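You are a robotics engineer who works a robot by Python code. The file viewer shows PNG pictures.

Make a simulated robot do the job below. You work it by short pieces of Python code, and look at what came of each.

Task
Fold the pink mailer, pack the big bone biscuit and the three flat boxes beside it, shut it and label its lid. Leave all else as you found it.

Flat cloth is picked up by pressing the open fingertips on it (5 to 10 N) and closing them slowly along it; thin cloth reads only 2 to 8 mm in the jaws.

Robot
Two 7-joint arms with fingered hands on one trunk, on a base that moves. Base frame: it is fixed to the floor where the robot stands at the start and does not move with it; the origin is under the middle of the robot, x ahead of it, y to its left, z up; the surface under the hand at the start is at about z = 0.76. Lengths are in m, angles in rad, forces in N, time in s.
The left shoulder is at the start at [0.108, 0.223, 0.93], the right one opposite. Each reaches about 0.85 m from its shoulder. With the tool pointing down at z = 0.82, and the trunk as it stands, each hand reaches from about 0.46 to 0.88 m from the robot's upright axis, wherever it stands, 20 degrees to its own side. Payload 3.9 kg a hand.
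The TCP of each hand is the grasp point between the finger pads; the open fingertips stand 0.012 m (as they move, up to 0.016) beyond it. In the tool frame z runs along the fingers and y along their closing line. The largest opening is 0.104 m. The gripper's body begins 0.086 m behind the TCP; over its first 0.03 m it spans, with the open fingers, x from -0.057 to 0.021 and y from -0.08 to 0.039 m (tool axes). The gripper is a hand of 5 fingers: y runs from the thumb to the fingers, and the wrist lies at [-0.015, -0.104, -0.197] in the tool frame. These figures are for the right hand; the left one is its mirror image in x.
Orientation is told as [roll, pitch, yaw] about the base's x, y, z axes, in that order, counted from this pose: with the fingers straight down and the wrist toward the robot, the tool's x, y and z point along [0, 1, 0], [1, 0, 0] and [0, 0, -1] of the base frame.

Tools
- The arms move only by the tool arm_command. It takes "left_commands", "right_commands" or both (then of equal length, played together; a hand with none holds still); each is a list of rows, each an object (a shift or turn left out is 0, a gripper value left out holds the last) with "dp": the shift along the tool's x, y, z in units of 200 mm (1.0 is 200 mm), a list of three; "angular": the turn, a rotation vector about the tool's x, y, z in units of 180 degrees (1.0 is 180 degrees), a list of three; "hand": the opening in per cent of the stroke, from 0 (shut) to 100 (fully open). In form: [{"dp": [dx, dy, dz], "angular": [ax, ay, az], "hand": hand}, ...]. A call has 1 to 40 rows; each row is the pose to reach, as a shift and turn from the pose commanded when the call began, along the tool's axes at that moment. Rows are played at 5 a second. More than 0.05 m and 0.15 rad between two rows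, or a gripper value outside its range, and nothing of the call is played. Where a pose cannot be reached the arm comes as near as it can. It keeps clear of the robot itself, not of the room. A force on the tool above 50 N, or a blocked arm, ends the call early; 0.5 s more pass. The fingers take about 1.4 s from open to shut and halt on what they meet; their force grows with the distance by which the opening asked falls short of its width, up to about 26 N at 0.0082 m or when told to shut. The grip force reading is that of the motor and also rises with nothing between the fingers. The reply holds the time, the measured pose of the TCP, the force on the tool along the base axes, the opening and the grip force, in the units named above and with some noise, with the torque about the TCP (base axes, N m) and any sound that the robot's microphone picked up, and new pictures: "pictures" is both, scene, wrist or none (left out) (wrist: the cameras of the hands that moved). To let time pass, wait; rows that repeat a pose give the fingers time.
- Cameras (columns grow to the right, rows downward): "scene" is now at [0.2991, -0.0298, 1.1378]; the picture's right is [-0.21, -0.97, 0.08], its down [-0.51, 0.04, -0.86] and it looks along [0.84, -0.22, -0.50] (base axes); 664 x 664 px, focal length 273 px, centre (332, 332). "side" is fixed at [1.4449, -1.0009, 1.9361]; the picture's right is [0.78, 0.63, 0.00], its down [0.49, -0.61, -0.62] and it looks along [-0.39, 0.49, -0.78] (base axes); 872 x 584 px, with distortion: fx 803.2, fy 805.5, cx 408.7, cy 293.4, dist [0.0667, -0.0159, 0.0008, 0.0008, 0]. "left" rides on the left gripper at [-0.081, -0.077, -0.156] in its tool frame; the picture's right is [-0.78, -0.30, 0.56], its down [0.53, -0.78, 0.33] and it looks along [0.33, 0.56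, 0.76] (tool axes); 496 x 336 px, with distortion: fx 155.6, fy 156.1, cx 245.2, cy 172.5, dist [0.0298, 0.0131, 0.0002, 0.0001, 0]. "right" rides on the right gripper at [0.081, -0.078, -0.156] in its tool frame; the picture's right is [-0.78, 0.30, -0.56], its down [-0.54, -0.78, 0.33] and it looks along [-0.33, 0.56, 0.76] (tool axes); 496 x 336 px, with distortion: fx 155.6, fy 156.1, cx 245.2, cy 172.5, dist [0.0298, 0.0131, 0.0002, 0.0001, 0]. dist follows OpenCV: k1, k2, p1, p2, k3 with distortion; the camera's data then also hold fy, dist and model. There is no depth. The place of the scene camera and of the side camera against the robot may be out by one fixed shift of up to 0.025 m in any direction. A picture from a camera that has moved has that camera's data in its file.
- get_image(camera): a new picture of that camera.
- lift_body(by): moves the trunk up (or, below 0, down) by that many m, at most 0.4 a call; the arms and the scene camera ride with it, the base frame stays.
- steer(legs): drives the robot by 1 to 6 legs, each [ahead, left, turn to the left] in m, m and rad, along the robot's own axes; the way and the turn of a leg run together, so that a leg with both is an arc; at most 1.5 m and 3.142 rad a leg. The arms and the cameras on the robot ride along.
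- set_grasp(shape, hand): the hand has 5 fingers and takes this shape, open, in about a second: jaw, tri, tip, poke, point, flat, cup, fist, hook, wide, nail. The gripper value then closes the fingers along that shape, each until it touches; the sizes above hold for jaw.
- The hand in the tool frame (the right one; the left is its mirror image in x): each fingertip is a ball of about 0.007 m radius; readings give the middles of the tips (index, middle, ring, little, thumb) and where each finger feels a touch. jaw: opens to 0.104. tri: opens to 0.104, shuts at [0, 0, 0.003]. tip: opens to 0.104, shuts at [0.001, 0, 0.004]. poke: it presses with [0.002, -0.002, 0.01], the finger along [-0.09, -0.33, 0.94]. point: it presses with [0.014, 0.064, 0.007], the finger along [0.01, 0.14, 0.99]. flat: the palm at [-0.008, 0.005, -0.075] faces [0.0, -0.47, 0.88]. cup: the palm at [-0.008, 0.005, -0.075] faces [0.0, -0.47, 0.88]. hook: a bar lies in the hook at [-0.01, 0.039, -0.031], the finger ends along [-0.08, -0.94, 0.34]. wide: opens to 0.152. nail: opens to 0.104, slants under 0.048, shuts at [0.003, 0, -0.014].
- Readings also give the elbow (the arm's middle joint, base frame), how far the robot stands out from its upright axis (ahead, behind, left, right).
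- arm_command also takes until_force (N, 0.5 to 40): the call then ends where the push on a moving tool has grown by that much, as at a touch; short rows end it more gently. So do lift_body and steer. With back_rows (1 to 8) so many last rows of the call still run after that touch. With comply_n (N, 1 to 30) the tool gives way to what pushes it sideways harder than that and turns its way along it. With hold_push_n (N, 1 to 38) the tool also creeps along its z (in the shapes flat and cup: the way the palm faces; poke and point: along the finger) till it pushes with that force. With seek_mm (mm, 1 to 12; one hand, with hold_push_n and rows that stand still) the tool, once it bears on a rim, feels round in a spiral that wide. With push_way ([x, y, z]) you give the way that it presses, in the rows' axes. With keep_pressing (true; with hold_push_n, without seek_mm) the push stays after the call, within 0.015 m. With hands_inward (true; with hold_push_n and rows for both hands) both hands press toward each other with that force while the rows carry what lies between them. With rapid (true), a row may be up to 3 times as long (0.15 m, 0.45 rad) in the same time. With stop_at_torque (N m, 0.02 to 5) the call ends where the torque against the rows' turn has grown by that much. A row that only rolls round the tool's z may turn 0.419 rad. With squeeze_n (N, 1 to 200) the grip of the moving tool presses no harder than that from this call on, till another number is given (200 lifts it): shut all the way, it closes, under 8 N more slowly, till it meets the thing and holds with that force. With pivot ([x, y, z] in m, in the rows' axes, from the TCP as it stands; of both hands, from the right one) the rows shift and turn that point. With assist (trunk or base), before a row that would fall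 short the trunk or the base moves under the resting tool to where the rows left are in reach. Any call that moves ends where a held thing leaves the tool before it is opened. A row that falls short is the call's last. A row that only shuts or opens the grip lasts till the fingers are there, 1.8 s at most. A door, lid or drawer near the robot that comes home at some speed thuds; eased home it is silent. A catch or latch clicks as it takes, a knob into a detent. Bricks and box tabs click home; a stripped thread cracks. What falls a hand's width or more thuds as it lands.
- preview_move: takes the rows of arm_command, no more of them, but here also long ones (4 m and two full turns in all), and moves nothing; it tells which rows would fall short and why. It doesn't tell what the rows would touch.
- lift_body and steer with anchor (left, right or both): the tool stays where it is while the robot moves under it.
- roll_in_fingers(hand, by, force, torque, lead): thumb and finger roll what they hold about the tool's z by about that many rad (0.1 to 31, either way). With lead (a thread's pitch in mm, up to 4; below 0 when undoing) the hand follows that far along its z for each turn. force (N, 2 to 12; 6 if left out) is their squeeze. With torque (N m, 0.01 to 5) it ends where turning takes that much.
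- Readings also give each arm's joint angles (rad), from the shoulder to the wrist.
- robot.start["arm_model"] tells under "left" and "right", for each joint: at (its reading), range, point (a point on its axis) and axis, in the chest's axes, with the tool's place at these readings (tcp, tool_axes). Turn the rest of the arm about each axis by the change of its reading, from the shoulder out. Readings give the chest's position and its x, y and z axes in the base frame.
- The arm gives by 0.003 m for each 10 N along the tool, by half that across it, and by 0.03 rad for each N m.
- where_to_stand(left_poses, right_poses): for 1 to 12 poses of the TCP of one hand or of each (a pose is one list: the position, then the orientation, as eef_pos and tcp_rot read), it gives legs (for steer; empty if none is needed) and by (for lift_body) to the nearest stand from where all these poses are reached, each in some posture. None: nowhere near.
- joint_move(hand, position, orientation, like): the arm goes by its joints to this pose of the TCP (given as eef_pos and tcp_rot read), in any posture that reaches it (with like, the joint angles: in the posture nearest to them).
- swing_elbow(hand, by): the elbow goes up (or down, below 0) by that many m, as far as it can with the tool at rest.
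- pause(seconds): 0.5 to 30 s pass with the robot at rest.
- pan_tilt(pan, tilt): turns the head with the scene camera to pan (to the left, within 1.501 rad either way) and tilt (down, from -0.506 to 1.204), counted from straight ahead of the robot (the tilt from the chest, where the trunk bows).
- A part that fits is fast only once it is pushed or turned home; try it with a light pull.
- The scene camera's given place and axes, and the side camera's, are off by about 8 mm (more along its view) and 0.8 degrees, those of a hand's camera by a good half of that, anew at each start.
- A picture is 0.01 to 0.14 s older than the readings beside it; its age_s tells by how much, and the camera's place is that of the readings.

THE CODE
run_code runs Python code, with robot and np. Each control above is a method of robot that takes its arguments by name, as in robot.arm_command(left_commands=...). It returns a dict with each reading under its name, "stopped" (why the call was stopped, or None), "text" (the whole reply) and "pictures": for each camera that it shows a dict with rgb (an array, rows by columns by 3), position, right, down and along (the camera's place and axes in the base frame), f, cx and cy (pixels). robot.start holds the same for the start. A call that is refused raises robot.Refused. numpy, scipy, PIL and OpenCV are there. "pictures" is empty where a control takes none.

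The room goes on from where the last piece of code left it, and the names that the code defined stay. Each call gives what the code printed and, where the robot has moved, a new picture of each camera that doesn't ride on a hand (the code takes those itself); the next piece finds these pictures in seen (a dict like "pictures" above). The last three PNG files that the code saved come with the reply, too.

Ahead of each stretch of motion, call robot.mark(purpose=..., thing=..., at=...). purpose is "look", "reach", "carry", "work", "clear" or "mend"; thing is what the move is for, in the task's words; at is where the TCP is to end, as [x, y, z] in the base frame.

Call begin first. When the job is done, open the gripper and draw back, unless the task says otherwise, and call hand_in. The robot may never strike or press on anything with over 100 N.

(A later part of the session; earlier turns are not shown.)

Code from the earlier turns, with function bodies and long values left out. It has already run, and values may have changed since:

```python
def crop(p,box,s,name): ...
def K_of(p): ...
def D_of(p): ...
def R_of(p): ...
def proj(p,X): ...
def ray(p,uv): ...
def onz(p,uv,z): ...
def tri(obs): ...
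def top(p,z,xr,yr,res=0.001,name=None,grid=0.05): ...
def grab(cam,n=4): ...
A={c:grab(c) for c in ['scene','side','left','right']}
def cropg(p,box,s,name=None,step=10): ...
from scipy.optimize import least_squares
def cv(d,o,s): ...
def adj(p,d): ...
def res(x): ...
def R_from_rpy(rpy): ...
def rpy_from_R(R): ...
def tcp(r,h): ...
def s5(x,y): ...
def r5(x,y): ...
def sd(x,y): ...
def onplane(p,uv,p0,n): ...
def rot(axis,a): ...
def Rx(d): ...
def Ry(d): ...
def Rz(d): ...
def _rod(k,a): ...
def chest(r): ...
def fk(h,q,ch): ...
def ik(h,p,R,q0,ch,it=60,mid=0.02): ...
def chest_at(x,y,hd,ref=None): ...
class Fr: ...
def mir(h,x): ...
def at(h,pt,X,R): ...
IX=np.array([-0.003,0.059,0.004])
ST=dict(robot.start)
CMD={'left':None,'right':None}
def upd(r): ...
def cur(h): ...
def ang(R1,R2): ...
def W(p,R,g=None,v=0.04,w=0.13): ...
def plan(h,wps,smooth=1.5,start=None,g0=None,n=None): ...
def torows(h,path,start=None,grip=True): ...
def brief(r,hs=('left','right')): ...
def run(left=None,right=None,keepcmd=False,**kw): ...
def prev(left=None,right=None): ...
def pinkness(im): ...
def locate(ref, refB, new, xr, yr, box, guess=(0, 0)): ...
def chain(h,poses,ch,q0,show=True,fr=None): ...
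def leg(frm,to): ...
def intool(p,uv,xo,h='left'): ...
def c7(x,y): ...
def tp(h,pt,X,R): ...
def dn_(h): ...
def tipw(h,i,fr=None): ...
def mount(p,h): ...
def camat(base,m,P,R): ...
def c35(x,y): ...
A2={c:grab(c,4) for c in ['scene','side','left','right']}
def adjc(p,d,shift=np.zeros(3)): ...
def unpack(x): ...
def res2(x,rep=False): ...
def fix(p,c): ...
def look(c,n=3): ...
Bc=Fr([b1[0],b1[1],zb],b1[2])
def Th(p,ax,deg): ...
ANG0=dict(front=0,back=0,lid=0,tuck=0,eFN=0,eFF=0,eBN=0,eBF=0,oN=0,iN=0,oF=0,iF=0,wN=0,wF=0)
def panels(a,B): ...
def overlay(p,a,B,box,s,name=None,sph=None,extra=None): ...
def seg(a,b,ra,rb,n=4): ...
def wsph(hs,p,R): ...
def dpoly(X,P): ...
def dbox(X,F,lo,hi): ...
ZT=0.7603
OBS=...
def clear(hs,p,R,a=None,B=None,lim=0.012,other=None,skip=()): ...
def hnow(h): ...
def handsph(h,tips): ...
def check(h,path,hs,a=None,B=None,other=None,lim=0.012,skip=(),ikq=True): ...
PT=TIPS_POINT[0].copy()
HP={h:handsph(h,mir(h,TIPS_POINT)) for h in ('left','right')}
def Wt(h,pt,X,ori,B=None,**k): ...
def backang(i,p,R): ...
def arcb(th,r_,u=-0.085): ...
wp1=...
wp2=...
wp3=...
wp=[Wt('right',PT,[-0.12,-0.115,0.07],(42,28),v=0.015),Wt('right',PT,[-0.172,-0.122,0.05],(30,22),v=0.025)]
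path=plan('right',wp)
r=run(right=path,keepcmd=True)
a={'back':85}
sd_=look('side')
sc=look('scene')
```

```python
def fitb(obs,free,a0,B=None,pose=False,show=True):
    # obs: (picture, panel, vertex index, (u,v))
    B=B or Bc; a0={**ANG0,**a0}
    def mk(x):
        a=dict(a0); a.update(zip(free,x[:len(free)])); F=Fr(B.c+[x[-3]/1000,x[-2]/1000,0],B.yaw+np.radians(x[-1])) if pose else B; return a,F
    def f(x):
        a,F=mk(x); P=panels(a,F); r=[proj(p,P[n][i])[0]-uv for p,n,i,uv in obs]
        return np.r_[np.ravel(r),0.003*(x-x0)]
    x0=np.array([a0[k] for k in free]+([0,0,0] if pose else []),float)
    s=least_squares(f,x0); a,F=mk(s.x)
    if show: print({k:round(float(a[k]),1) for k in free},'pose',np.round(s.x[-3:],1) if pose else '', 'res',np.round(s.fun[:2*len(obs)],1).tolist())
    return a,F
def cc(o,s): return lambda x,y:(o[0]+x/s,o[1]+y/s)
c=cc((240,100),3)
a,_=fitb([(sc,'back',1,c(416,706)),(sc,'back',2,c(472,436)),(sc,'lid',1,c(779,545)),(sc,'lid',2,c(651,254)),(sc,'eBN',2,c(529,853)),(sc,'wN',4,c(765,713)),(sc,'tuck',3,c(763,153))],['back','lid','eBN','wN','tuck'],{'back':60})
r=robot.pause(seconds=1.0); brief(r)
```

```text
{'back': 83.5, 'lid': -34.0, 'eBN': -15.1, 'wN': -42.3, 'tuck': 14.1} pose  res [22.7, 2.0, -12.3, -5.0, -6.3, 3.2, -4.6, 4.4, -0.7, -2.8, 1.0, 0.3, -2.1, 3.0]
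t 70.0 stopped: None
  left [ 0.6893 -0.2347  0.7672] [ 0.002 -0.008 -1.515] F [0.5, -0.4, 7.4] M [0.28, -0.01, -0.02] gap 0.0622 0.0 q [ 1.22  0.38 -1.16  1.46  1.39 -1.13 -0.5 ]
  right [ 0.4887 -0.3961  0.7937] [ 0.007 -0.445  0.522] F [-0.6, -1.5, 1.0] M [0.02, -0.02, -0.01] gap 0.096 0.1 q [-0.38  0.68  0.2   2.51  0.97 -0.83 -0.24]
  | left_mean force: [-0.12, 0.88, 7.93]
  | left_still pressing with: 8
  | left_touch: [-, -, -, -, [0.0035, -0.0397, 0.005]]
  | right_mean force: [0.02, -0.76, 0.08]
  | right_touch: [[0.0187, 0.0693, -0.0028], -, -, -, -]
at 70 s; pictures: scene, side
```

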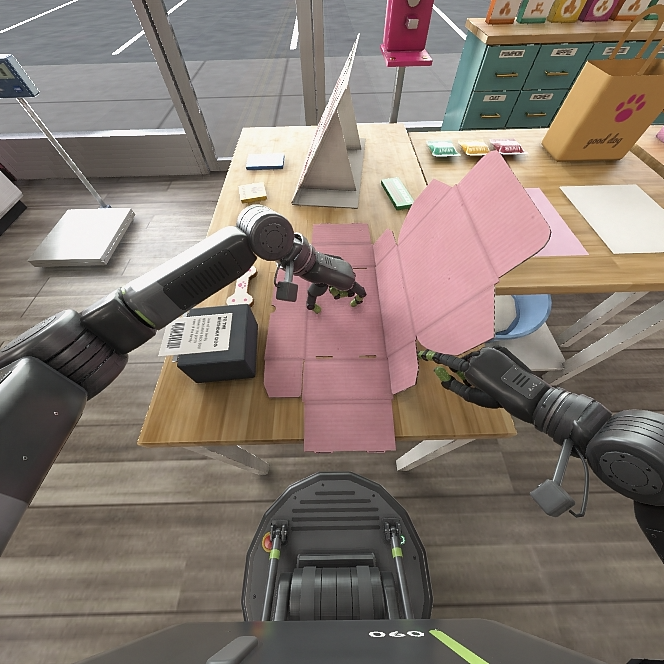

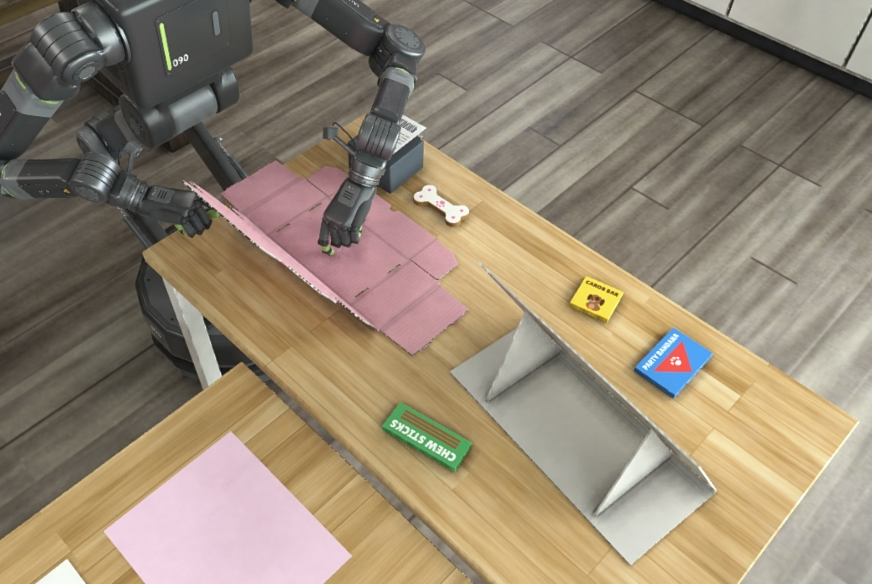

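```python
a,_=fitb([(sc,'back',1,c(527,706)),(sc,'back',2,c(472,436)),(sc,'lid',1,c(779,545)),(sc,'lid',2,c(651,254)),(sc,'eBN',2,c(529,853)),(sc,'wN',4,c(765,713)),(sc,'tuck',3,c(763,153))],['back','lid','eBN','wN','tuck'],{'back':60})
hsL=hnow('left')
for v in (0.09,0.10,0.11):
    for pit in (0,):
        pp,RR=Bc.w([0.02,v,0.006]),Bc.ori(-85,pit)
        print(v,pit,clear(hsL,pp,RR,{'back':133,'lid':5},Bc,0.03,skip=('floor','table','front')))
wp=[Wt('right',PT,arcb(70,0.088,-0.095),(48,32),v=0.02),Wt('right',PT,arcb(90,0.088),(52,30),v=0.022),Wt('right',PT,arcb(110,0.088),(55,25),v=0.02),Wt('right',PT,arcb(130,0.088),(58,18),v=0.014)]
CMD['right']=None
path=plan('right',wp); check('right',path,HP['right'],backang,lim=0.003)
```

```text
{'back': 63.9, 'lid': -5.5, 'eBN': -1.5, 'wN': -1.6, 'tuck': 8.8} pose  res [-0.2, 4.0, -1.1, -2.4, 0.8, -0.3, 0.2, 0.5, 0.1, -0.4, 0.2, -0.6, 1.8, -3.3]
0.09 0 {'lid': ('palm', 26), 'tuck': ('wrist', -2)}
0.1 0 {'tuck': ('wrist', 8)}
0.11 0 {'bone': ('th2', 27), 'tuck': ('wrist', 18)}
    right 0 {'eBN': ('idx3', 0)}
    right 1 {'back': ('idx3', 1), 'eBN': ('idx3', 1), 'wN': ('idx3', 1)}
    right 2 {'back': ('idx3', 1), 'lid': ('idx3', 0), 'wN': ('idx3', 0)}
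    right 3 {'lid': ('idx3', 0)}
    right 4 {'lid': ('idx3', 0)}
    right 5 {'lid': ('idx3', 0)}
    right 6 {'lid': ('idx3', 0)}
    right 7 {'lid': ('idx3', 0)}
    right 8 {'lid': ('idx3', 0)}
    right 9 {'lid': ('idx3', 0)}
    right 10 rows, end q [ 0.43  0.76 -0.39  2.21  1.14 -1.08 -0.24] elbow [ 0.26 -0.62  0.84]
at 70 s; pictures: none, as the robot has not moved
```

```python
CMD['left']=None
p,R=cur('left'); RLh=Bc.ori(-85,-1.5); pLh=Bc.w([-0.005,0.10,0.0115])
robot.mark(purpose='work',thing='pink mailer back wall',at=pLh.tolist())
r=run(left=plan('left',[W(p+[0,0,0.016],R,v=0.015),W(pLh+[0,0,0.008],RLh,v=0.03),W(pLh,RLh,v=0.01)]))
p,R=cur('left'); r=run(left=[(p,R,60.)]*5,hold_push_n=9,keep_pressing=True)
robot.mark(purpose='work',thing='pink mailer back wall',at=wp[-1]['p'].tolist())
r=run(right=plan('right',wp),keepcmd=True); print(tipw('right',0))
sd1=look('side'); sc1=look('scene')
overlay(sd1,{'back':133,'lid':4},Bc,(150,80,500,380),3,'a.png'); overlay(sc1,{'back':133,'lid':4},Bc,(140,100,480,470),3,'b.png');
```

```text
t 71.7 stopped: None
  left [ 0.6972 -0.1522  0.7702] [ 1.000e-03  2.100e-02 -1.606e+00] F [0.2, -0.2, -0.4] M [-0.01, 0.02, 0.01] gap 0.0627 0.0 q [ 1.19  0.55 -1.1   1.5   1.52 -1.22 -0.72]
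  | left joints allow a turn about the tool's z of: [2.269, -3.491]
t 73.2 stopped: None
  left [ 0.6982 -0.1553  0.7681] [-1.000e-03  7.000e-03 -1.605e+00] F [1.2, 1.9, 10.1] M [-0.34, 0.06, 0.0] gap 0.0616 0.2 q [ 1.18  0.54 -1.09  1.49  1.52 -1.21 -0.73]
  | left_mean force: [0.27, 0.57, 6.9]
  | left_still pressing with: 9
  | left_touch: [[-0.0034, 0.0388, 0.0044], -, -, -, -]
  | right_mean force: [-0.01, -0.48, -0.31]
  | right_touch: [[0.0186, 0.0687, -0.0025], -, -, -, -]
  | left joints allow a turn about the tool's z of: [2.269, -3.491]
t 75.7 stopped: None
  right [ 0.5775 -0.3244  0.807 ] [-0.006 -0.317  0.892] F [-2.3, -4.2, -0.9] M [0.07, -0.03, 0.03] gap 0.0959 0.1 q [ 0.42  0.73 -0.37  2.21  1.12 -1.1  -0.26]
  | left_still pressing with: 9
  | left_touch: [[-0.0029, 0.0376, 0.0061], -, -, -, -]
  | right_touch: [[0.0173, 0.0631, 0.0057], -, -, -, -]
  | right joints allow a turn about the tool's z of: [1.745, -3.491]
[-0.0848 -0.0304  0.0604]
at 76 s; pictures: scene, side, a.png, b.png
```

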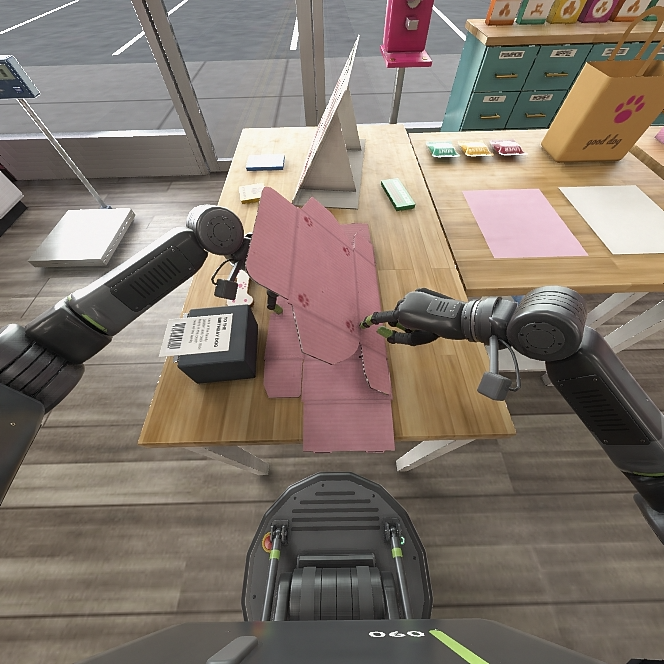

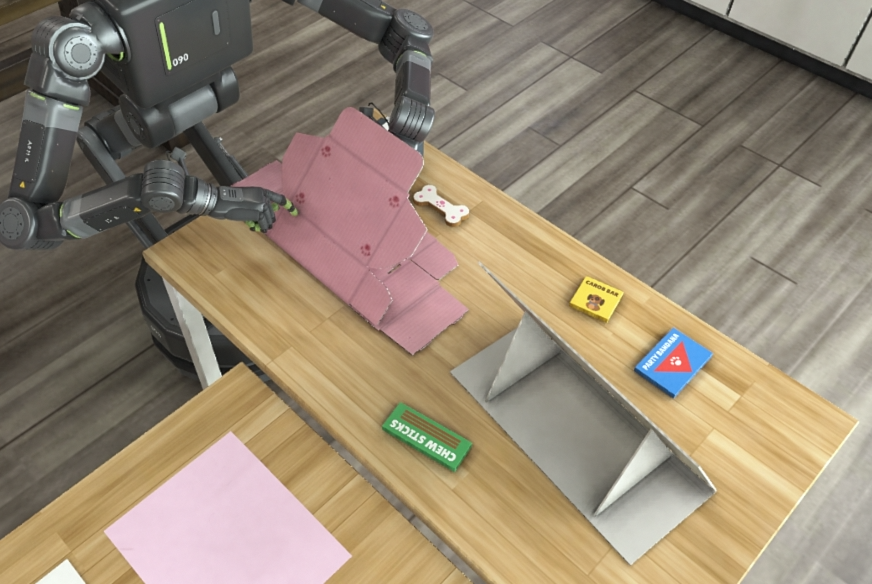

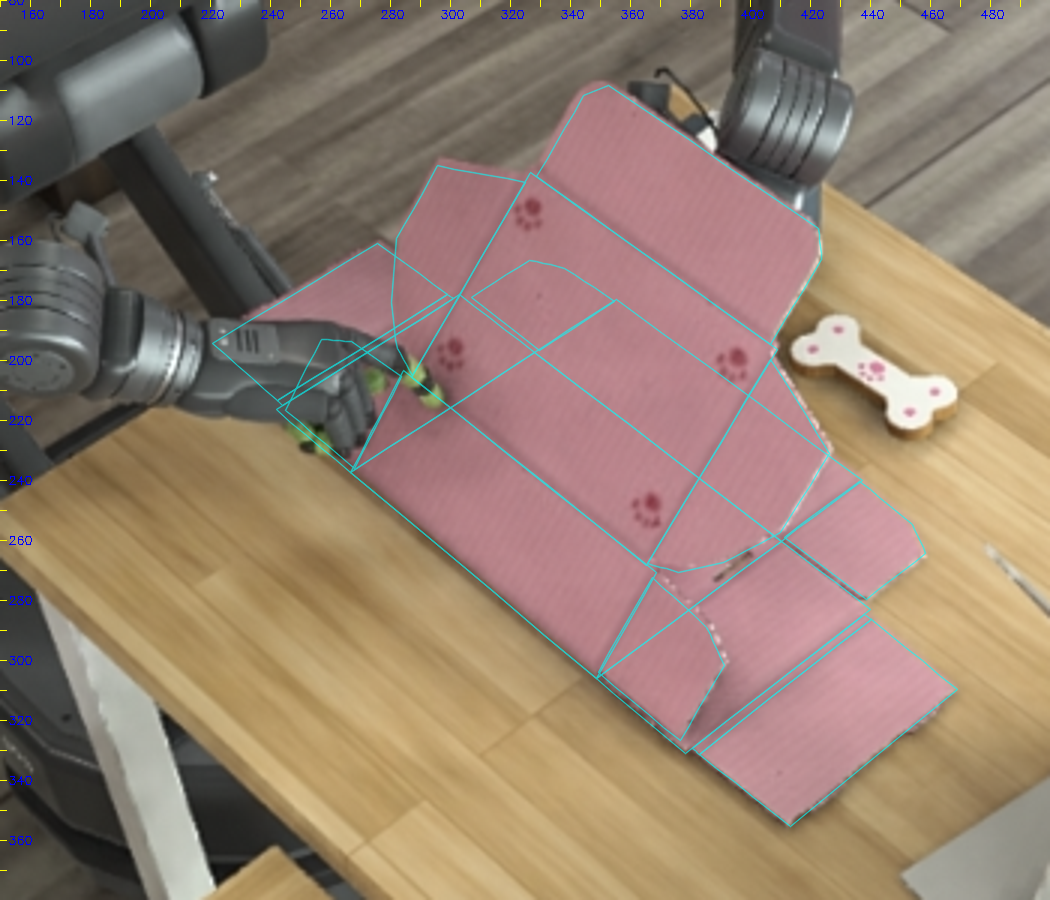

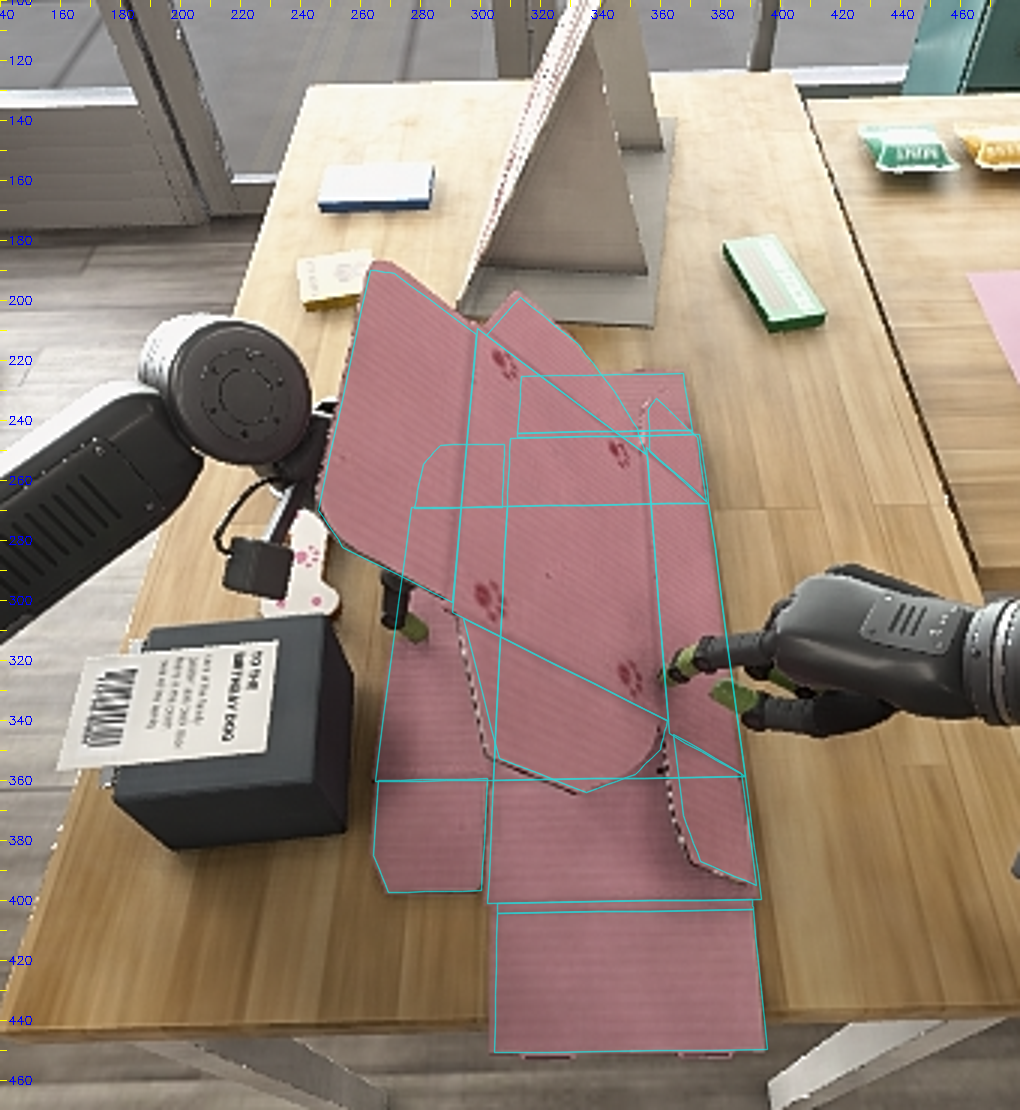

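```python
wp=[Wt('right',PT,arcb(110,0.088),(55,24),v=0.02),Wt('right',PT,arcb(88,0.086,-0.09),(54,26),v=0.02),Wt('right',PT,arcb(66,0.08,-0.10),(54,26),v=0.02)]
robot.mark(purpose='clear',thing='pink mailer back wall',at=wp[-1]['p'].tolist())
r=run(right=plan('right',wp),keepcmd=True); print(tipw('right',0))
sd1=look('side'); sc=look('scene')
overlay(sd1,{'back':80,'lid':0},Bc,(150,80,500,380),3,'a.png'); overlay(sc,{'back':80,'lid':0},Bc,(240,100,580,470),3,'b.png');
```

```text
t 77.6 stopped: None
  right [ 0.5492 -0.406   0.8019] [ 0.001 -0.453  0.827] F [-0.2, 0.2, -0.4] M [0.0, 0.01, -0.04] gap 0.0 0.2 q [ 0.    0.91  0.    2.2   1.48 -0.84 -0.59]
  | left_still pressing with: 9
  | left_touch: [[-0.0039, 0.039, 0.0049], -, -, -, -]
  | right joints allow a turn about the tool's z of: [1.047, -3.316]
[-0.1003 -0.1146  0.0663]
at 78 s; pictures: scene, side, a.png, b.png
```

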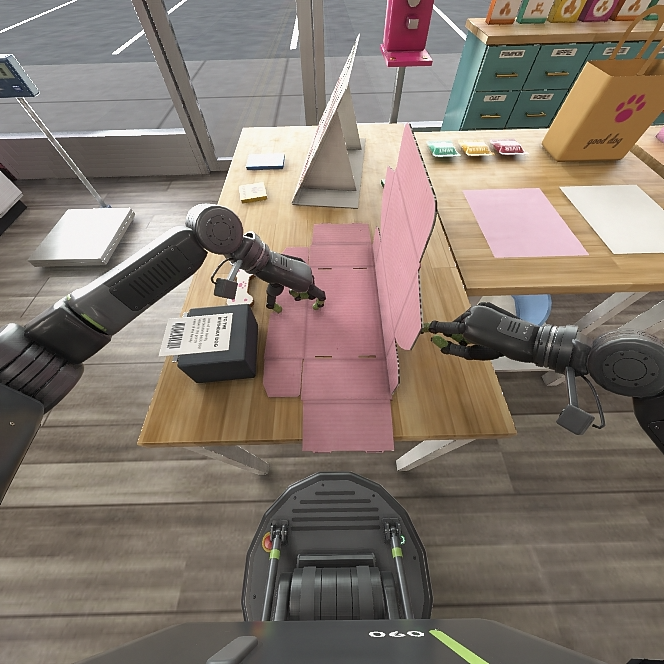

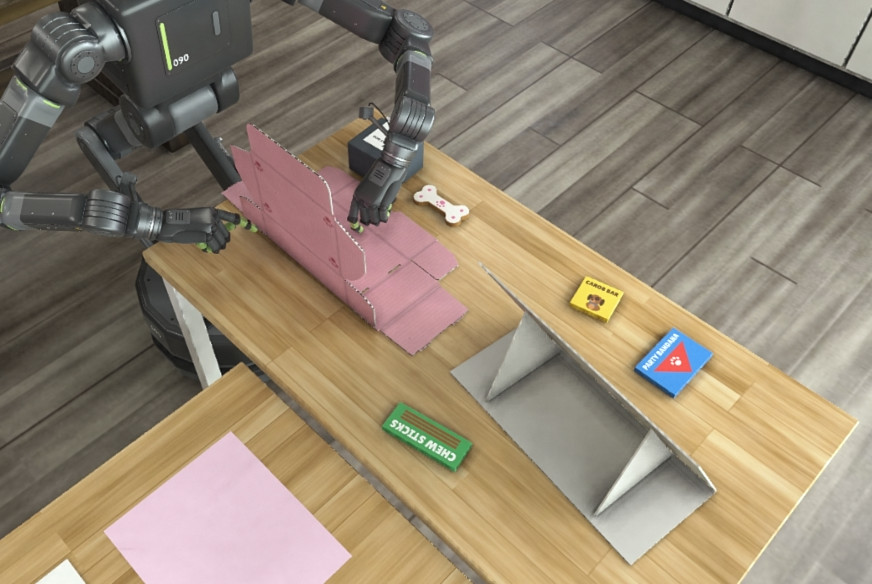

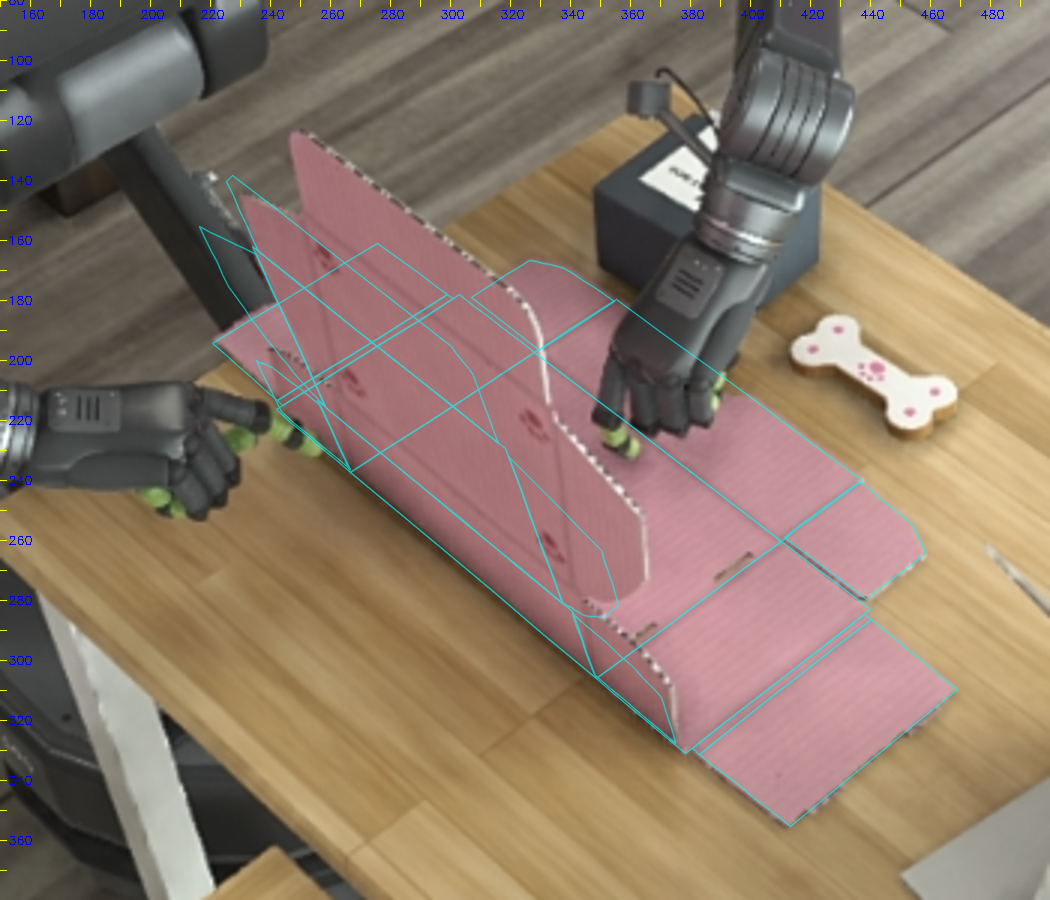

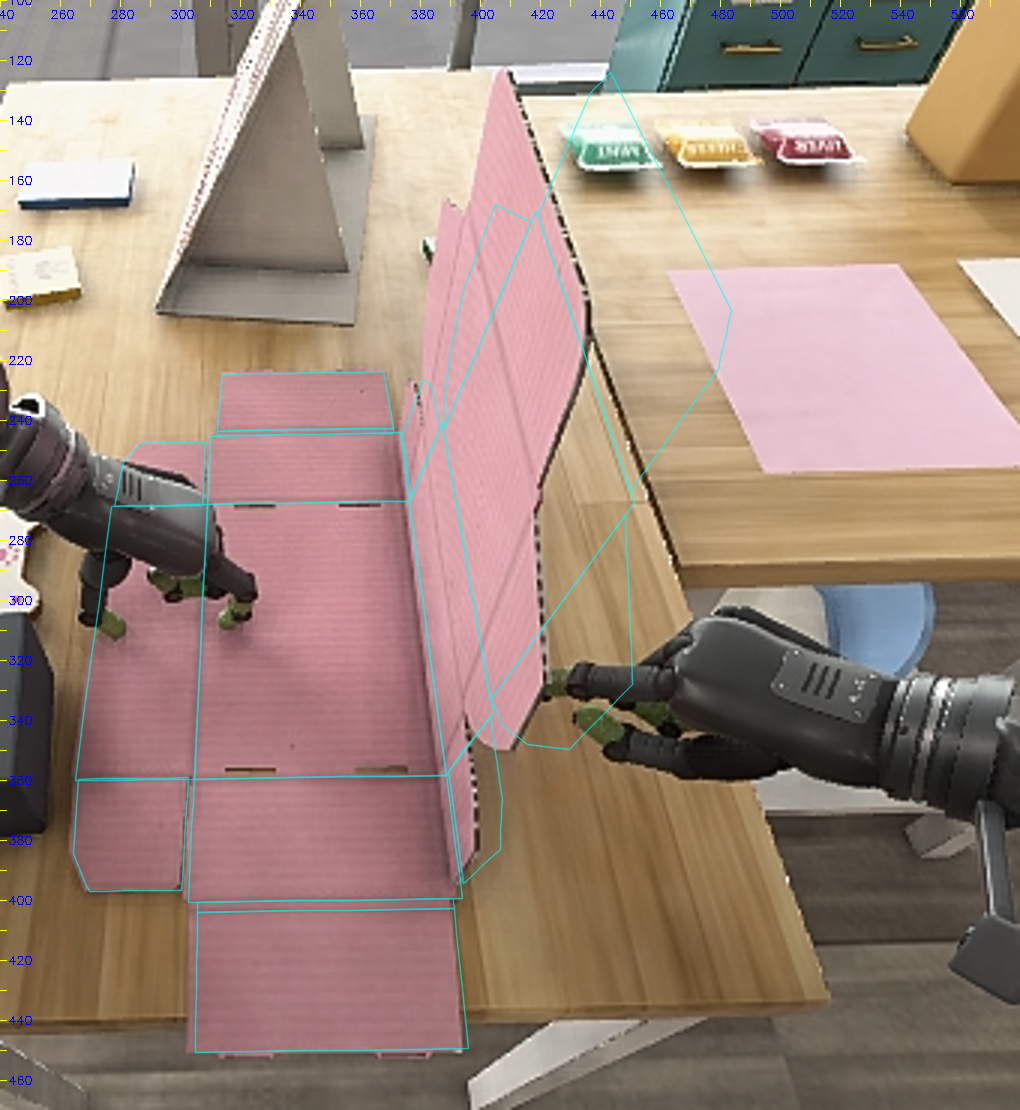

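```python
c=cc((240,100),3); c2=cc((150,80),3)
AN,Bc2=fitb([(sc,'floor',0,c(446,776)),(sc,'iN',1,c(461,1049)),(sc,'iN',2,c(188,1052)),(sc,'iF',2,c(219,373)),(sc,'lid',1,c(540,488)),(sc,'wN',4,c(545,698)),(sc,'wF',4,c(447,200)),(sd1,'wN',4,c2(244,195)),(sd1,'iF',1,c2(789,826)),(sd1,'iF',2,c2(955,689))],['back','lid'],{'back':88},pose=True)
Bc=Bc2; OBS['bone']=(Fr([0.69057558,-0.25233054,0.763],-0.12054671),[0.0,0.198,-0.003],[0.122,0.26,0.011])
# the sign
Sd=fix(A['side'],'side'); Sc=fix(A['scene'],'scene'); Sc2=fix(A2['scene'],'scene')
print('sign top near',tri([(Sd,(479.5,262.5)),(Sc,(360.5,211.5))]),tri([(Sd,(479.5,262.5)),(Sc2,(352,58))]))
sb=onz(Sd,[(451,372.3),(630.7,564.5),(716.3,490.7)],ZT); print(np.round(sb,3),np.round(Bc.l(sb),3),np.round(onz(Sc,[(311.3,313)],ZT),3))
```

```text
{'back': 90.1, 'lid': -1.4} pose [-0.6  1.6 -0.4] res [-1.2, 0.3, 0.2, 0.7, 0.1, 0.2, 1.1, 0.3, -0.0, 3.9, 0.6, -4.8, -0.8, 0.4, 0.0, -0.2, -0.6, -0.2, 0.3, 0.0]
sign top near (array([ 1.06095703, -0.30120644,  1.05052369]), [np.float64(0.02117859490013125), np.float64(0.021178594900131017)]) (array([ 1.0640208 , -0.32425272,  1.06152391]), [np.float64(0.008563110949902752), np.float64(0.008563110949902648)])
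[[ 1.037 -0.345  0.76 ]
 [ 1.442 -0.449  0.76 ]
 [ 1.489 -0.262  0.76 ]] [[ 0.356 -0.049 -0.003]
 [ 0.771 -0.101 -0.003]
 [ 0.794  0.091 -0.003]] [[ 1.083 -0.162  0.76 ]]
at 78 s; pictures: none, as the robot has not moved
```

```python
SIGN=np.array([[1.083,-0.162,ZT],[1.489,-0.262,ZT],[1.455,-0.40,1.05],[1.05,-0.30,1.05]])
e1=SIGN[1]-SIGN[0]; e2=SIGN[3]-SIGN[0]; SIGN[2]=SIGN[0]+e1+e2
SF=Fr([1.037,-0.345,ZT],np.arctan2(-0.104,0.405))
OBS['signback']=(SF,[0.07,0.0,0],[0.35,0.11,0.17])
_clear=clear
def clear(hs,p,R,a=None,B=None,lim=0.012,other=None,skip=()):
    out=_clear(hs,p,R,a,B,lim,other,skip); Sx=wsph(hs,p,R); d=dpoly(Sx[:,:3],SIGN)-Sx[:,3]; i=int(np.argmin(d))
    if d[i]<max(lim,0.025): out['sign']=(hs[1][i],int(d[i]*1000))
    return out
TLn=np.array([0.0,-0.0389,-0.0036])
def standB(u0,v0): b=Bc.w([u0,v0,0]); return np.array([b[0],b[1],Bc.yaw-np.pi/2])
QL=[1.0,0.4,-0.9,1.6,1.0,-1.2,0.0]
for u0,v0 in ((0.02,0.58),):
    sb=standB(u0,v0); ch=chest_at(*sb,ST); print(u0,v0,np.round(sb,3))
    chain('left',[('scoop',*at('left',TLn,Bc.w([0.06,0.19,0.012]),Bc.ori(-105,25))),('over',*at('left',TLn,Bc.w([0.07,0.045,0.05]),Bc.ori(-105,20))),
       ('bfe',*at('left',PT,Bc.w([0.185,-0.1,0.05]),Bc.ori(-100,10))),('ffe',*at('left',PT,Bc.w([0.175,0.1,0.05]),Bc.ori(-120,0))),
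       ('far0',*at('left',IX,Bc.w([0.25,0.03,0.01]),Bc.ori(-110,25))),('far1',*at('left',IX,Bc.w([0.125,0.01,0.14]),Bc.ori(-175,15))),('pinch',Bc.w([0.118,0.015,0.035]),Bc.ori(-180,0))],ch,QL)
    chain('right',[('lid',*at('right',PT,Bc.w([-0.0,-0.07,0.225]),Bc.ori(-70,40))),('lid2',*at('right',PT,Bc.w([-0.0,-0.2,0.19]),Bc.ori(-70,30))),('hold',*at('right',PT,Bc.w([-0.02,-0.02,0.008]),Bc.ori(-25,-15))),
       ('bne',*at('right',PT,Bc.w([-0.185,-0.1,0.05]),Bc.ori(-80,10))),('fne',*at('right',PT,Bc.w([-0.175,0.1,0.05]),Bc.ori(-60,0))),
       ('near0',*at('right',IX,Bc.w([-0.275,0.03,-0.02]),Bc.ori(-30,55))),('near1',*at('right',IX,Bc.w([-0.125,0.01,0.14]),Bc.ori(-5,15))),('pinch',Bc.w([-0.118,0.015,0.035]),Bc.ori(0,0))],ch,QL)
SB=standB(0.02,0.58); S0=np.array(ST['robot x, y, heading'])
def carry(p,R,frm,to):
    Q=rot([0,0,1],to[2]-frm[2]); return Q@(p-[frm[0],frm[1],0])+[to[0],to[1],0],Q@R
pLB,RLB=at('left',TLn,Bc.w([0.07,0.19,0.13]),Bc.ori(-110,15)); pRB,RRB=at('right',PT,Bc.w([-0.10,0.0,0.37]),Bc.ori(-70,30))
pLA,RLA=carry(pLB,RLB,SB,S0); pRA,RRA=carry(pRB,RRB,SB,S0)
print(np.round(Bc.l(pLA),3),np.round(Bc.l(pRA),3))
way=[S0,np.array([0.20,0.30,-0.35]),np.array([0.52,0.48,-1.2]),SB]
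def drivepts(way,n=10):
    out=[]
    for a,b in zip(way[:-1],way[1:]):
        l=leg(a,b)
        for t in np.linspace(0,1,n):
            th=l[2]*t; d=np.array(l[:2])*t
            if abs(th)>1e-5: d=np.array([[np.sin(th),-(1-np.cos(th))],[1-np.cos(th),np.sin(th)]])/th@d
            out.append(np.r_[a[:2]+rot([0,0,1],a[2])[:2,:2]@d,a[2]+th])
    return out
for s_ in drivepts(way):
    o=[clear(hs,*carry(p,R,S0,s_),AN,Bc,0.04) for hs,p,R in ((hnow('left'),pLA,RLA),(HP['right'],pRA,RRA))]
    dt=dbox(np.array([[s_[0],s_[1],0.75]]),*OBS['table'])[0]; dl=np.hypot(s_[0]-0.52,s_[1]-0.08)
    print(np.round(s_,2),'table %.2f leg %.2f'%(dt,dl),o)
```

```text
0.02 0.58 [ 0.784  0.322 -1.699]
   left scoop 0.000 0.00 [ 0.49  0.43 -0.96  2.31 -0.23 -1.38  0.85] elb [1.11 0.12 0.79] wr [0.84 0.05 0.92]
   left over 0.000 0.00 [ 0.84  0.35 -0.81  1.88  0.18 -1.28  0.68] elb [1.07 0.02 0.84] wr [ 0.83 -0.1   0.97]
   left bfe 0.000 0.00 [ 0.89  0.59 -0.67  1.68  0.54 -1.2   0.49] elb [1.14 0.02 0.88] wr [ 0.95 -0.19  0.98]
   left ffe 0.000 0.00 [ 0.67  0.96 -0.58  2.25  0.93 -1.32  0.4 ] elb [1.25 0.1  0.91] wr [ 1.   -0.06  1.01]
   left far0 0.000 0.00 [ 0.23  0.96 -0.41  2.07  0.46 -0.62  0.51] elb [1.26 0.18 0.88] wr [ 1.06 -0.05  0.89]
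   left far1 0.000 0.00 [ 1.29  0.69 -0.87  1.3   1.9  -1.37 -1.01] elb [ 1.16 -0.02  0.98] wr [ 1.02 -0.28  1.06]
   left pinch 0.000 0.00 [ 1.3   0.48 -1.08  1.21  1.66 -1.33 -0.99] elb [ 1.1  -0.05  0.96] wr [ 0.91 -0.28  1.  ]
   right lid 0.000 0.00 [ 0.9   0.41 -0.68  1.95  0.19 -1.04  0.61] elb [0.41 0.1  0.86] wr [ 0.6  -0.08  1.03]
   right lid2 0.000 0.00 [ 1.19  0.27 -0.76  1.32  0.46 -0.88  0.39] elb [0.45 0.03 0.93] wr [ 0.58 -0.21  1.04]
   right hold 0.000 0.00 [ 1.3   0.39 -1.04  1.21  1.25 -1.41 -0.46] elb [0.41 0.03 0.96] wr [ 0.55 -0.23  1.  ]
   right bne 0.000 0.00 [ 1.    0.77 -0.86  1.67  0.69 -1.05  0.56] elb [0.32 0.14 0.92] wr [ 0.45 -0.12  0.98]
   right fne 0.000 0.00 [ 0.84  1.22 -0.82  2.21  1.08 -1.06  0.4 ] elb [0.25 0.25 0.98] wr [0.44 0.02 1.01]
   right near0 0.000 0.00 [ 0.58  0.66 -0.25  0.74  2.42 -1.41 -1.93] elb [0.35 0.2  0.84] wr [ 0.21 -0.04  0.72]
   right near1 0.000 0.00 [ 1.25  0.71 -0.76  1.24  1.88 -1.48 -1.08] elb [0.33 0.1  0.97] wr [ 0.36 -0.19  1.06]
   right pinch 0.000 0.00 [ 1.25  0.53 -0.97  1.21  1.64 -1.41 -1.06] elb [0.37 0.06 0.95] wr [ 0.47 -0.22  1.  ]
[-0.097  0.064  0.137] [ 0.01  -0.126  0.334]
[ 0.17 -0.16 -0.12] table 0.26 leg 0.42 [{}, {}]
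[ 0.17 -0.11 -0.14] table 0.27 leg 0.40 [{}, {}]
[ 0.17 -0.06 -0.17] table 0.27 leg 0.38 [{}, {}]
[ 0.17 -0.01 -0.2 ] table 0.28 leg 0.36 [{}, {}]
[ 0.17  0.04 -0.22] table 0.28 leg 0.35 [{}, {}]
[ 0.18  0.1  -0.25] table 0.29 leg 0.35 [{}, {}]
[ 0.18  0.15 -0.27] table 0.29 leg 0.35 [{}, {}]
[ 0.19  0.2  -0.3 ] table 0.29 leg 0.36 [{}, {}]
[ 0.19  0.25 -0.32] table 0.30 leg 0.37 [{}, {}]
[ 0.2   0.3  -0.35] table 0.32 leg 0.39 [{}, {}]
[ 0.2   0.3  -0.35] table 0.32 leg 0.39 [{}, {}]
[ 0.23  0.33 -0.44] table 0.32 leg 0.39 [{}, {}]
[ 0.26  0.36 -0.54] table 0.32 leg 0.39 [{}, {}]
[ 0.29  0.39 -0.63] table 0.32 leg 0.39 [{}, {}]
[ 0.32  0.41 -0.73] table 0.32 leg 0.39 [{}, {}]
[ 0.36  0.43 -0.82] table 0.33 leg 0.39 [{}, {}]
[ 0.4   0.45 -0.92] table 0.33 leg 0.39 [{}, {}]
[ 0.44  0.46 -1.01] table 0.34 leg 0.39 [{}, {}]
[ 0.48  0.47 -1.11] table 0.35 leg 0.40 [{}, {}]
[ 0.52  0.48 -1.2 ] table 0.36 leg 0.40 [{}, {}]
[ 0.52  0.48 -1.2 ] table 0.36 leg 0.40 [{}, {}]
[ 0.55  0.47 -1.26] table 0.35 leg 0.39 [{}, {}]
[ 0.58  0.46 -1.31] table 0.34 leg 0.38 [{}, {}]
[ 0.62  0.44 -1.37] table 0.33 leg 0.37 [{}, {}]
[ 0.65  0.43 -1.42] table 0.32 leg 0.37 [{}, {}]
[ 0.68  0.41 -1.48] table 0.30 leg 0.36 [{}, {}]
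[ 0.71  0.39 -1.53] table 0.29 leg 0.36 [{}, {}]
[ 0.73  0.37 -1.59] table 0.27 leg 0.36 [{}, {}]
[ 0.76  0.35 -1.64] table 0.25 leg 0.36 [{}, {}]
[ 0.78  0.32 -1.7 ] table 0.23 leg 0.36 [{}, {}]
at 78 s; pictures: none, as the robot has not moved
```

```python
print('feet',np.round(onz(sc,[(262,473),(402,470)],0.0),3),'base',np.round(Fr([S0[0],S0[1],0],S0[2]).l(onz(sc,[(338,473),(243,590),(432,590),(265,510)],0.2)),3))
robot.mark(purpose='clear',thing='pink mailer',at=(np.array(ST['left_eef_pos'])+[0,0,0.06]).tolist())
print(clear(HP['right'],cur('right')[0]+[0,0,0.06],cur('right')[1],AN,Bc,0.03))
r=robot.lift_body(by=0.06); brief(r); CMD={'left':None,'right':None}
for k in ('chest position','chest axes','stands out','left_elbow','right_elbow'): print(k,r[k])
S0=np.array(ST['robot x, y, heading']); SB=standB(-0.03,0.59)
pLB,RLB=at('left',TLn,Bc.w([0.07,0.19,0.14]),Bc.ori(-112,15)); pRB,RRB=at('right',PT,Bc.w([-0.10,0.0,0.37]),Bc.ori(-70,30))
pLA,RLA=carry(pLB,RLB,SB,S0); pRA,RRA=carry(pRB,RRB,SB,S0)
p,R=cur('right')
pathR=plan('right',[W(p+Bc.R@np.array([0.01,-0.03,0.2]),Bc.ori(40,28)),W(pRA,RRA)],smooth=2); pathL=plan('left',[W(pLA,RLA)],smooth=2)
check('right',pathR,HP['right'],AN,other=[wsph(hnow('left'),p,R) for p,R,g in pathL],lim=0.02); check('left',pathL,hnow('left'),AN,lim=0.02)
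prev(left=pathL,right=pathR);
```

```text
feet [[ 0.48   0.097  0.   ]
 [ 0.417 -0.466  0.   ]] base [[ 0.253 -0.013  0.2  ]
 [-0.037  0.262  0.2  ]
 [-0.043 -0.269  0.2  ]
 [ 0.151  0.222  0.2  ]]
{'lid': ('idx3', 25), 'wN': ('idx3', 28)}
t 78.9 stopped: None
  left [ 0.6974 -0.1527  0.8238] [-0.005  0.022 -1.608] F [-0.5, 0.2, -0.4] M [-0.02, 0.01, -0.02] gap 0.063 0.1 q [ 0.99  0.41 -0.83  1.38  1.34 -1.39 -0.82]
  right [ 0.5499 -0.4059  0.862 ] [-0.001 -0.455  0.822] F [-1.1, 0.1, 0.1] M [-0.02, 0.0, -0.01] gap 0.0 0.1 q [ 0.04  0.98 -0.14  2.13  1.51 -0.76 -0.6 ]
chest position [0.1637, -0.1603, 1.139]
chest axes [[0.9904, -0.1195, -0.0694], [0.1199, 0.9928, 0.001], [0.0688, -0.0093, 0.9976]]
stands out [0.584, 0.391, 0.418, 0.575]
left_elbow [0.4906, 0.1422, 0.9607]
right_elbow [0.1562, -0.6568, 0.953]
    right 12 rows, end q [ 1.19  0.63 -0.72  2.08  0.65 -1.37  0.7 ] elbow [ 0.4  -0.6   1.03]
    left 11 rows, end q [ 0.73  0.63 -0.8   2.32  0.42 -1.45  0.74] elbow [0.43 0.22 0.93]
12 rows: every row is in reach
left fingertips at the last pose, as now bent (base frame): [[0.648, -0.146, 0.922], [0.607, -0.113, 0.954], [0.609, -0.097, 0.962], [0.612, -0.085, 0.967], [0.582, -0.11, 0.903]]
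right fingertips at the last pose, as now bent (base frame): [[0.748, -0.301, 1.129], [0.667, -0.345, 1.144], [0.666, -0.361, 1.147], [0.666, -0.373, 1.151], [0.707, -0.307, 1.137]]
at 79 s; pictures: scene, side
```

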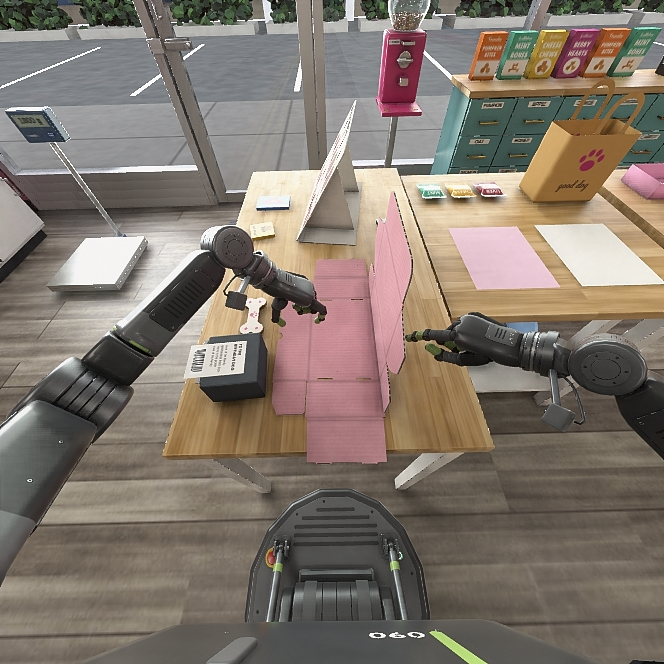

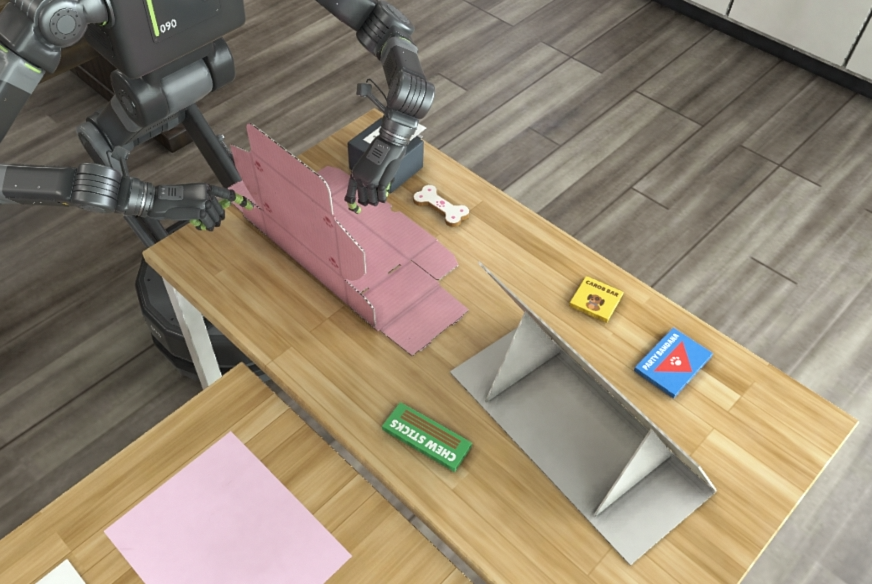

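```python
robot.mark(purpose='reach',thing='pink mailer front wall',at=pRB.tolist())
r=run(left=pathL,right=pathR); print(r['left_elbow'],r['right_elbow'],r['stands out'])
def armsph(h):
    _,_,P,_=fk(h,ST[h+'_joint angles'],chest(ST)); return np.array(seg(P[1],P[3],0.07,0.07,7)+seg(P[3],P[5],0.065,0.05,7))
def drivecheck(way,a,B,lim=0.04):
    S0=np.array(ST['robot x, y, heading'])
    for s_ in drivepts(way):
        o={}
        for h in ('left','right'):
            o.update({h+k:v for k,v in clear(hnow(h),*carry(*tcp(ST,h),S0,s_),a,B,lim).items()})
            A_=armsph(h); X=np.array([carry(x[:3],np.eye(3),S0,s_)[0] for x in A_])
            for n,d in [(n,dbox(X,*ob)) for n,ob in OBS.items()]+[(n,dpoly(X,P)) for n,P in list(panels(a,B).items())+[('sign',SIGN)]]:
                if (d-A_[:,3]).min()<lim: o[h+'arm'+n]=int((d-A_[:,3]).min()*1000)
        dl=np.hypot(s_[0]-0.48,s_[1]-0.097); dt=dbox(np.array([[s_[0],s_[1],0.75]]),*OBS['table'])[0]
        if o or dl<0.345 or dt<0.22: print(np.round(s_,2),'leg %.2f table %.2f'%(dl,dt),o)
S0=np.array(ST['robot x, y, heading'])
way=[S0,np.array([0.13,0.27,-0.35]),np.array([0.48,0.51,-1.2]),SB]
drivecheck(way,AN,Bc); print(SB)
```

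```text
t 82.4 stopped: None
  left [ 0.6165 -0.1279  0.9084] [-0.001 -0.262 -0.502] F [0.2, 0.0, 0.4] M [-0.02, -0.01, 0.0] gap 0.063 0.0 q [ 0.62  0.54 -0.68  2.33  0.38 -1.5   0.62]
  right [ 0.6973 -0.3301  1.1002] [ 0.002 -0.523  0.238] F [0.4, -0.7, -0.6] M [0.0, -0.03, 0.0] gap 0.0 0.0 q [ 1.15  0.6  -0.65  2.09  0.65 -1.41  0.64]
  | left joints allow a turn about the tool's z of: [4.189, -0.698]
  | right joints allow a turn about the tool's z of: [0.873, -3.665]
[0.4099, 0.1955, 0.9013] [0.4054, -0.5906, 1.0224] [0.599, 0.391, 0.458, 0.474]
[ 0.14  0.03 -0.22] leg 0.34 table 0.31 {}
[ 0.14  0.08 -0.25] leg 0.34 table 0.32 {}
[ 0.73548811  0.33823287 -1.69876294]
at 82 s; pictures: scene, side
```

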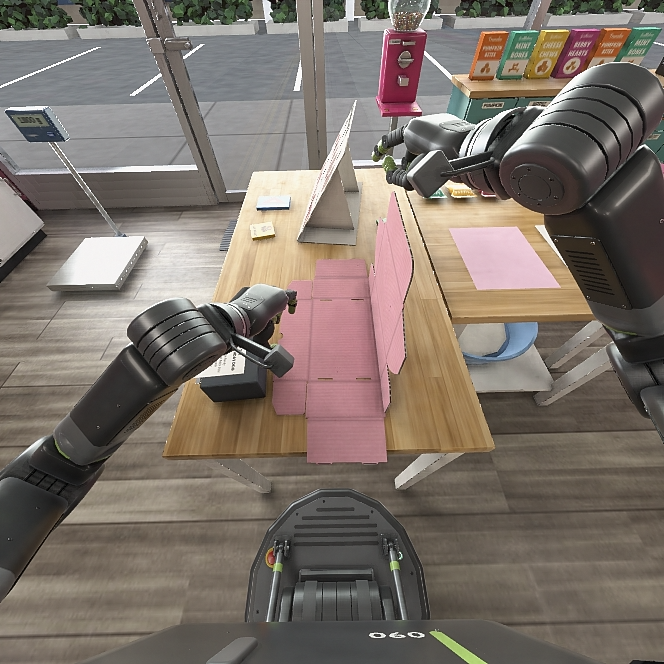

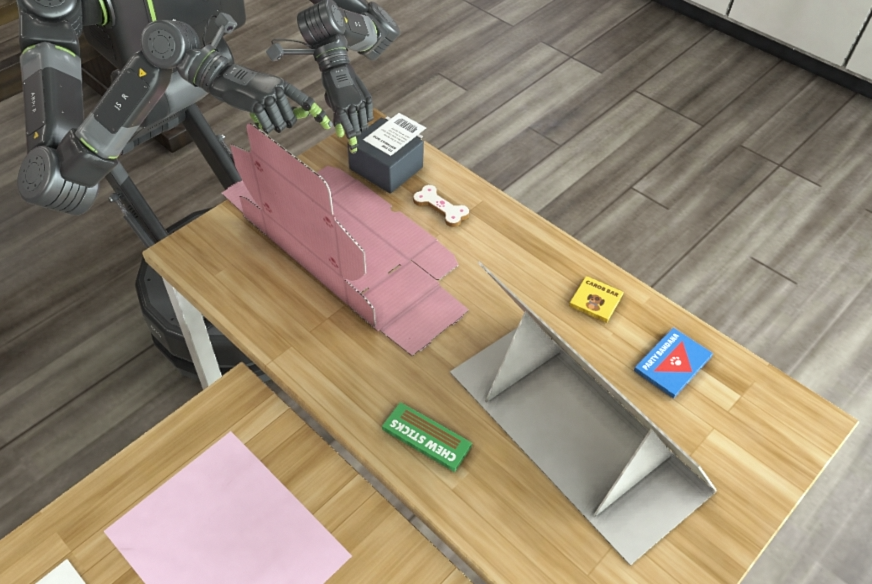

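```python
way=[S0,np.array([0.115,0.27,-0.35]),np.array([0.48,0.52,-1.2]),SB]
drivecheck(way,AN,Bc)
robot.mark(purpose='reach',thing='pink mailer front wall',at=pLB.tolist())
r=robot.steer(legs=[leg(a,b) for a,b in zip(way[:-1],way[1:])]); brief(r); CMD={'left':None,'right':None}
print(r['robot x, y, heading'],r['left_elbow'],r['right_elbow'])
sc=look('scene',4); sd_=look('side')
overlay(sc,AN,Bc,(160,120,520,500),3,'a.png'); cropg(sc,(0,130,240,330),5,'b.png'); overlay(sd_,AN,Bc,(150,80,500,380),3,'c.png');
```

```text
t 89.6 stopped: None
  left [ 0.7693 -0.1038  0.9077] [-1.000e-03 -2.630e-01 -2.093e+00] F [0.4, 1.2, 0.5] M [0.0, -0.03, 0.0] gap 0.063 0.1 q [ 0.62  0.54 -0.68  2.33  0.38 -1.5   0.62]
  right [ 0.5674 -0.1786  1.0998] [-0.002 -0.521 -1.355] F [0.2, -0.5, 0.4] M [0.02, -0.01, -0.01] gap 0.0 0.1 q [ 1.15  0.6  -0.65  2.09  0.65 -1.41  0.64]
[0.7515, 0.3423, -1.716] [1.1017, 0.0974, 0.9034] [0.3155, 0.1182, 1.0196]
at 90 s; pictures: scene, side, a.png, b.png, c.png
```

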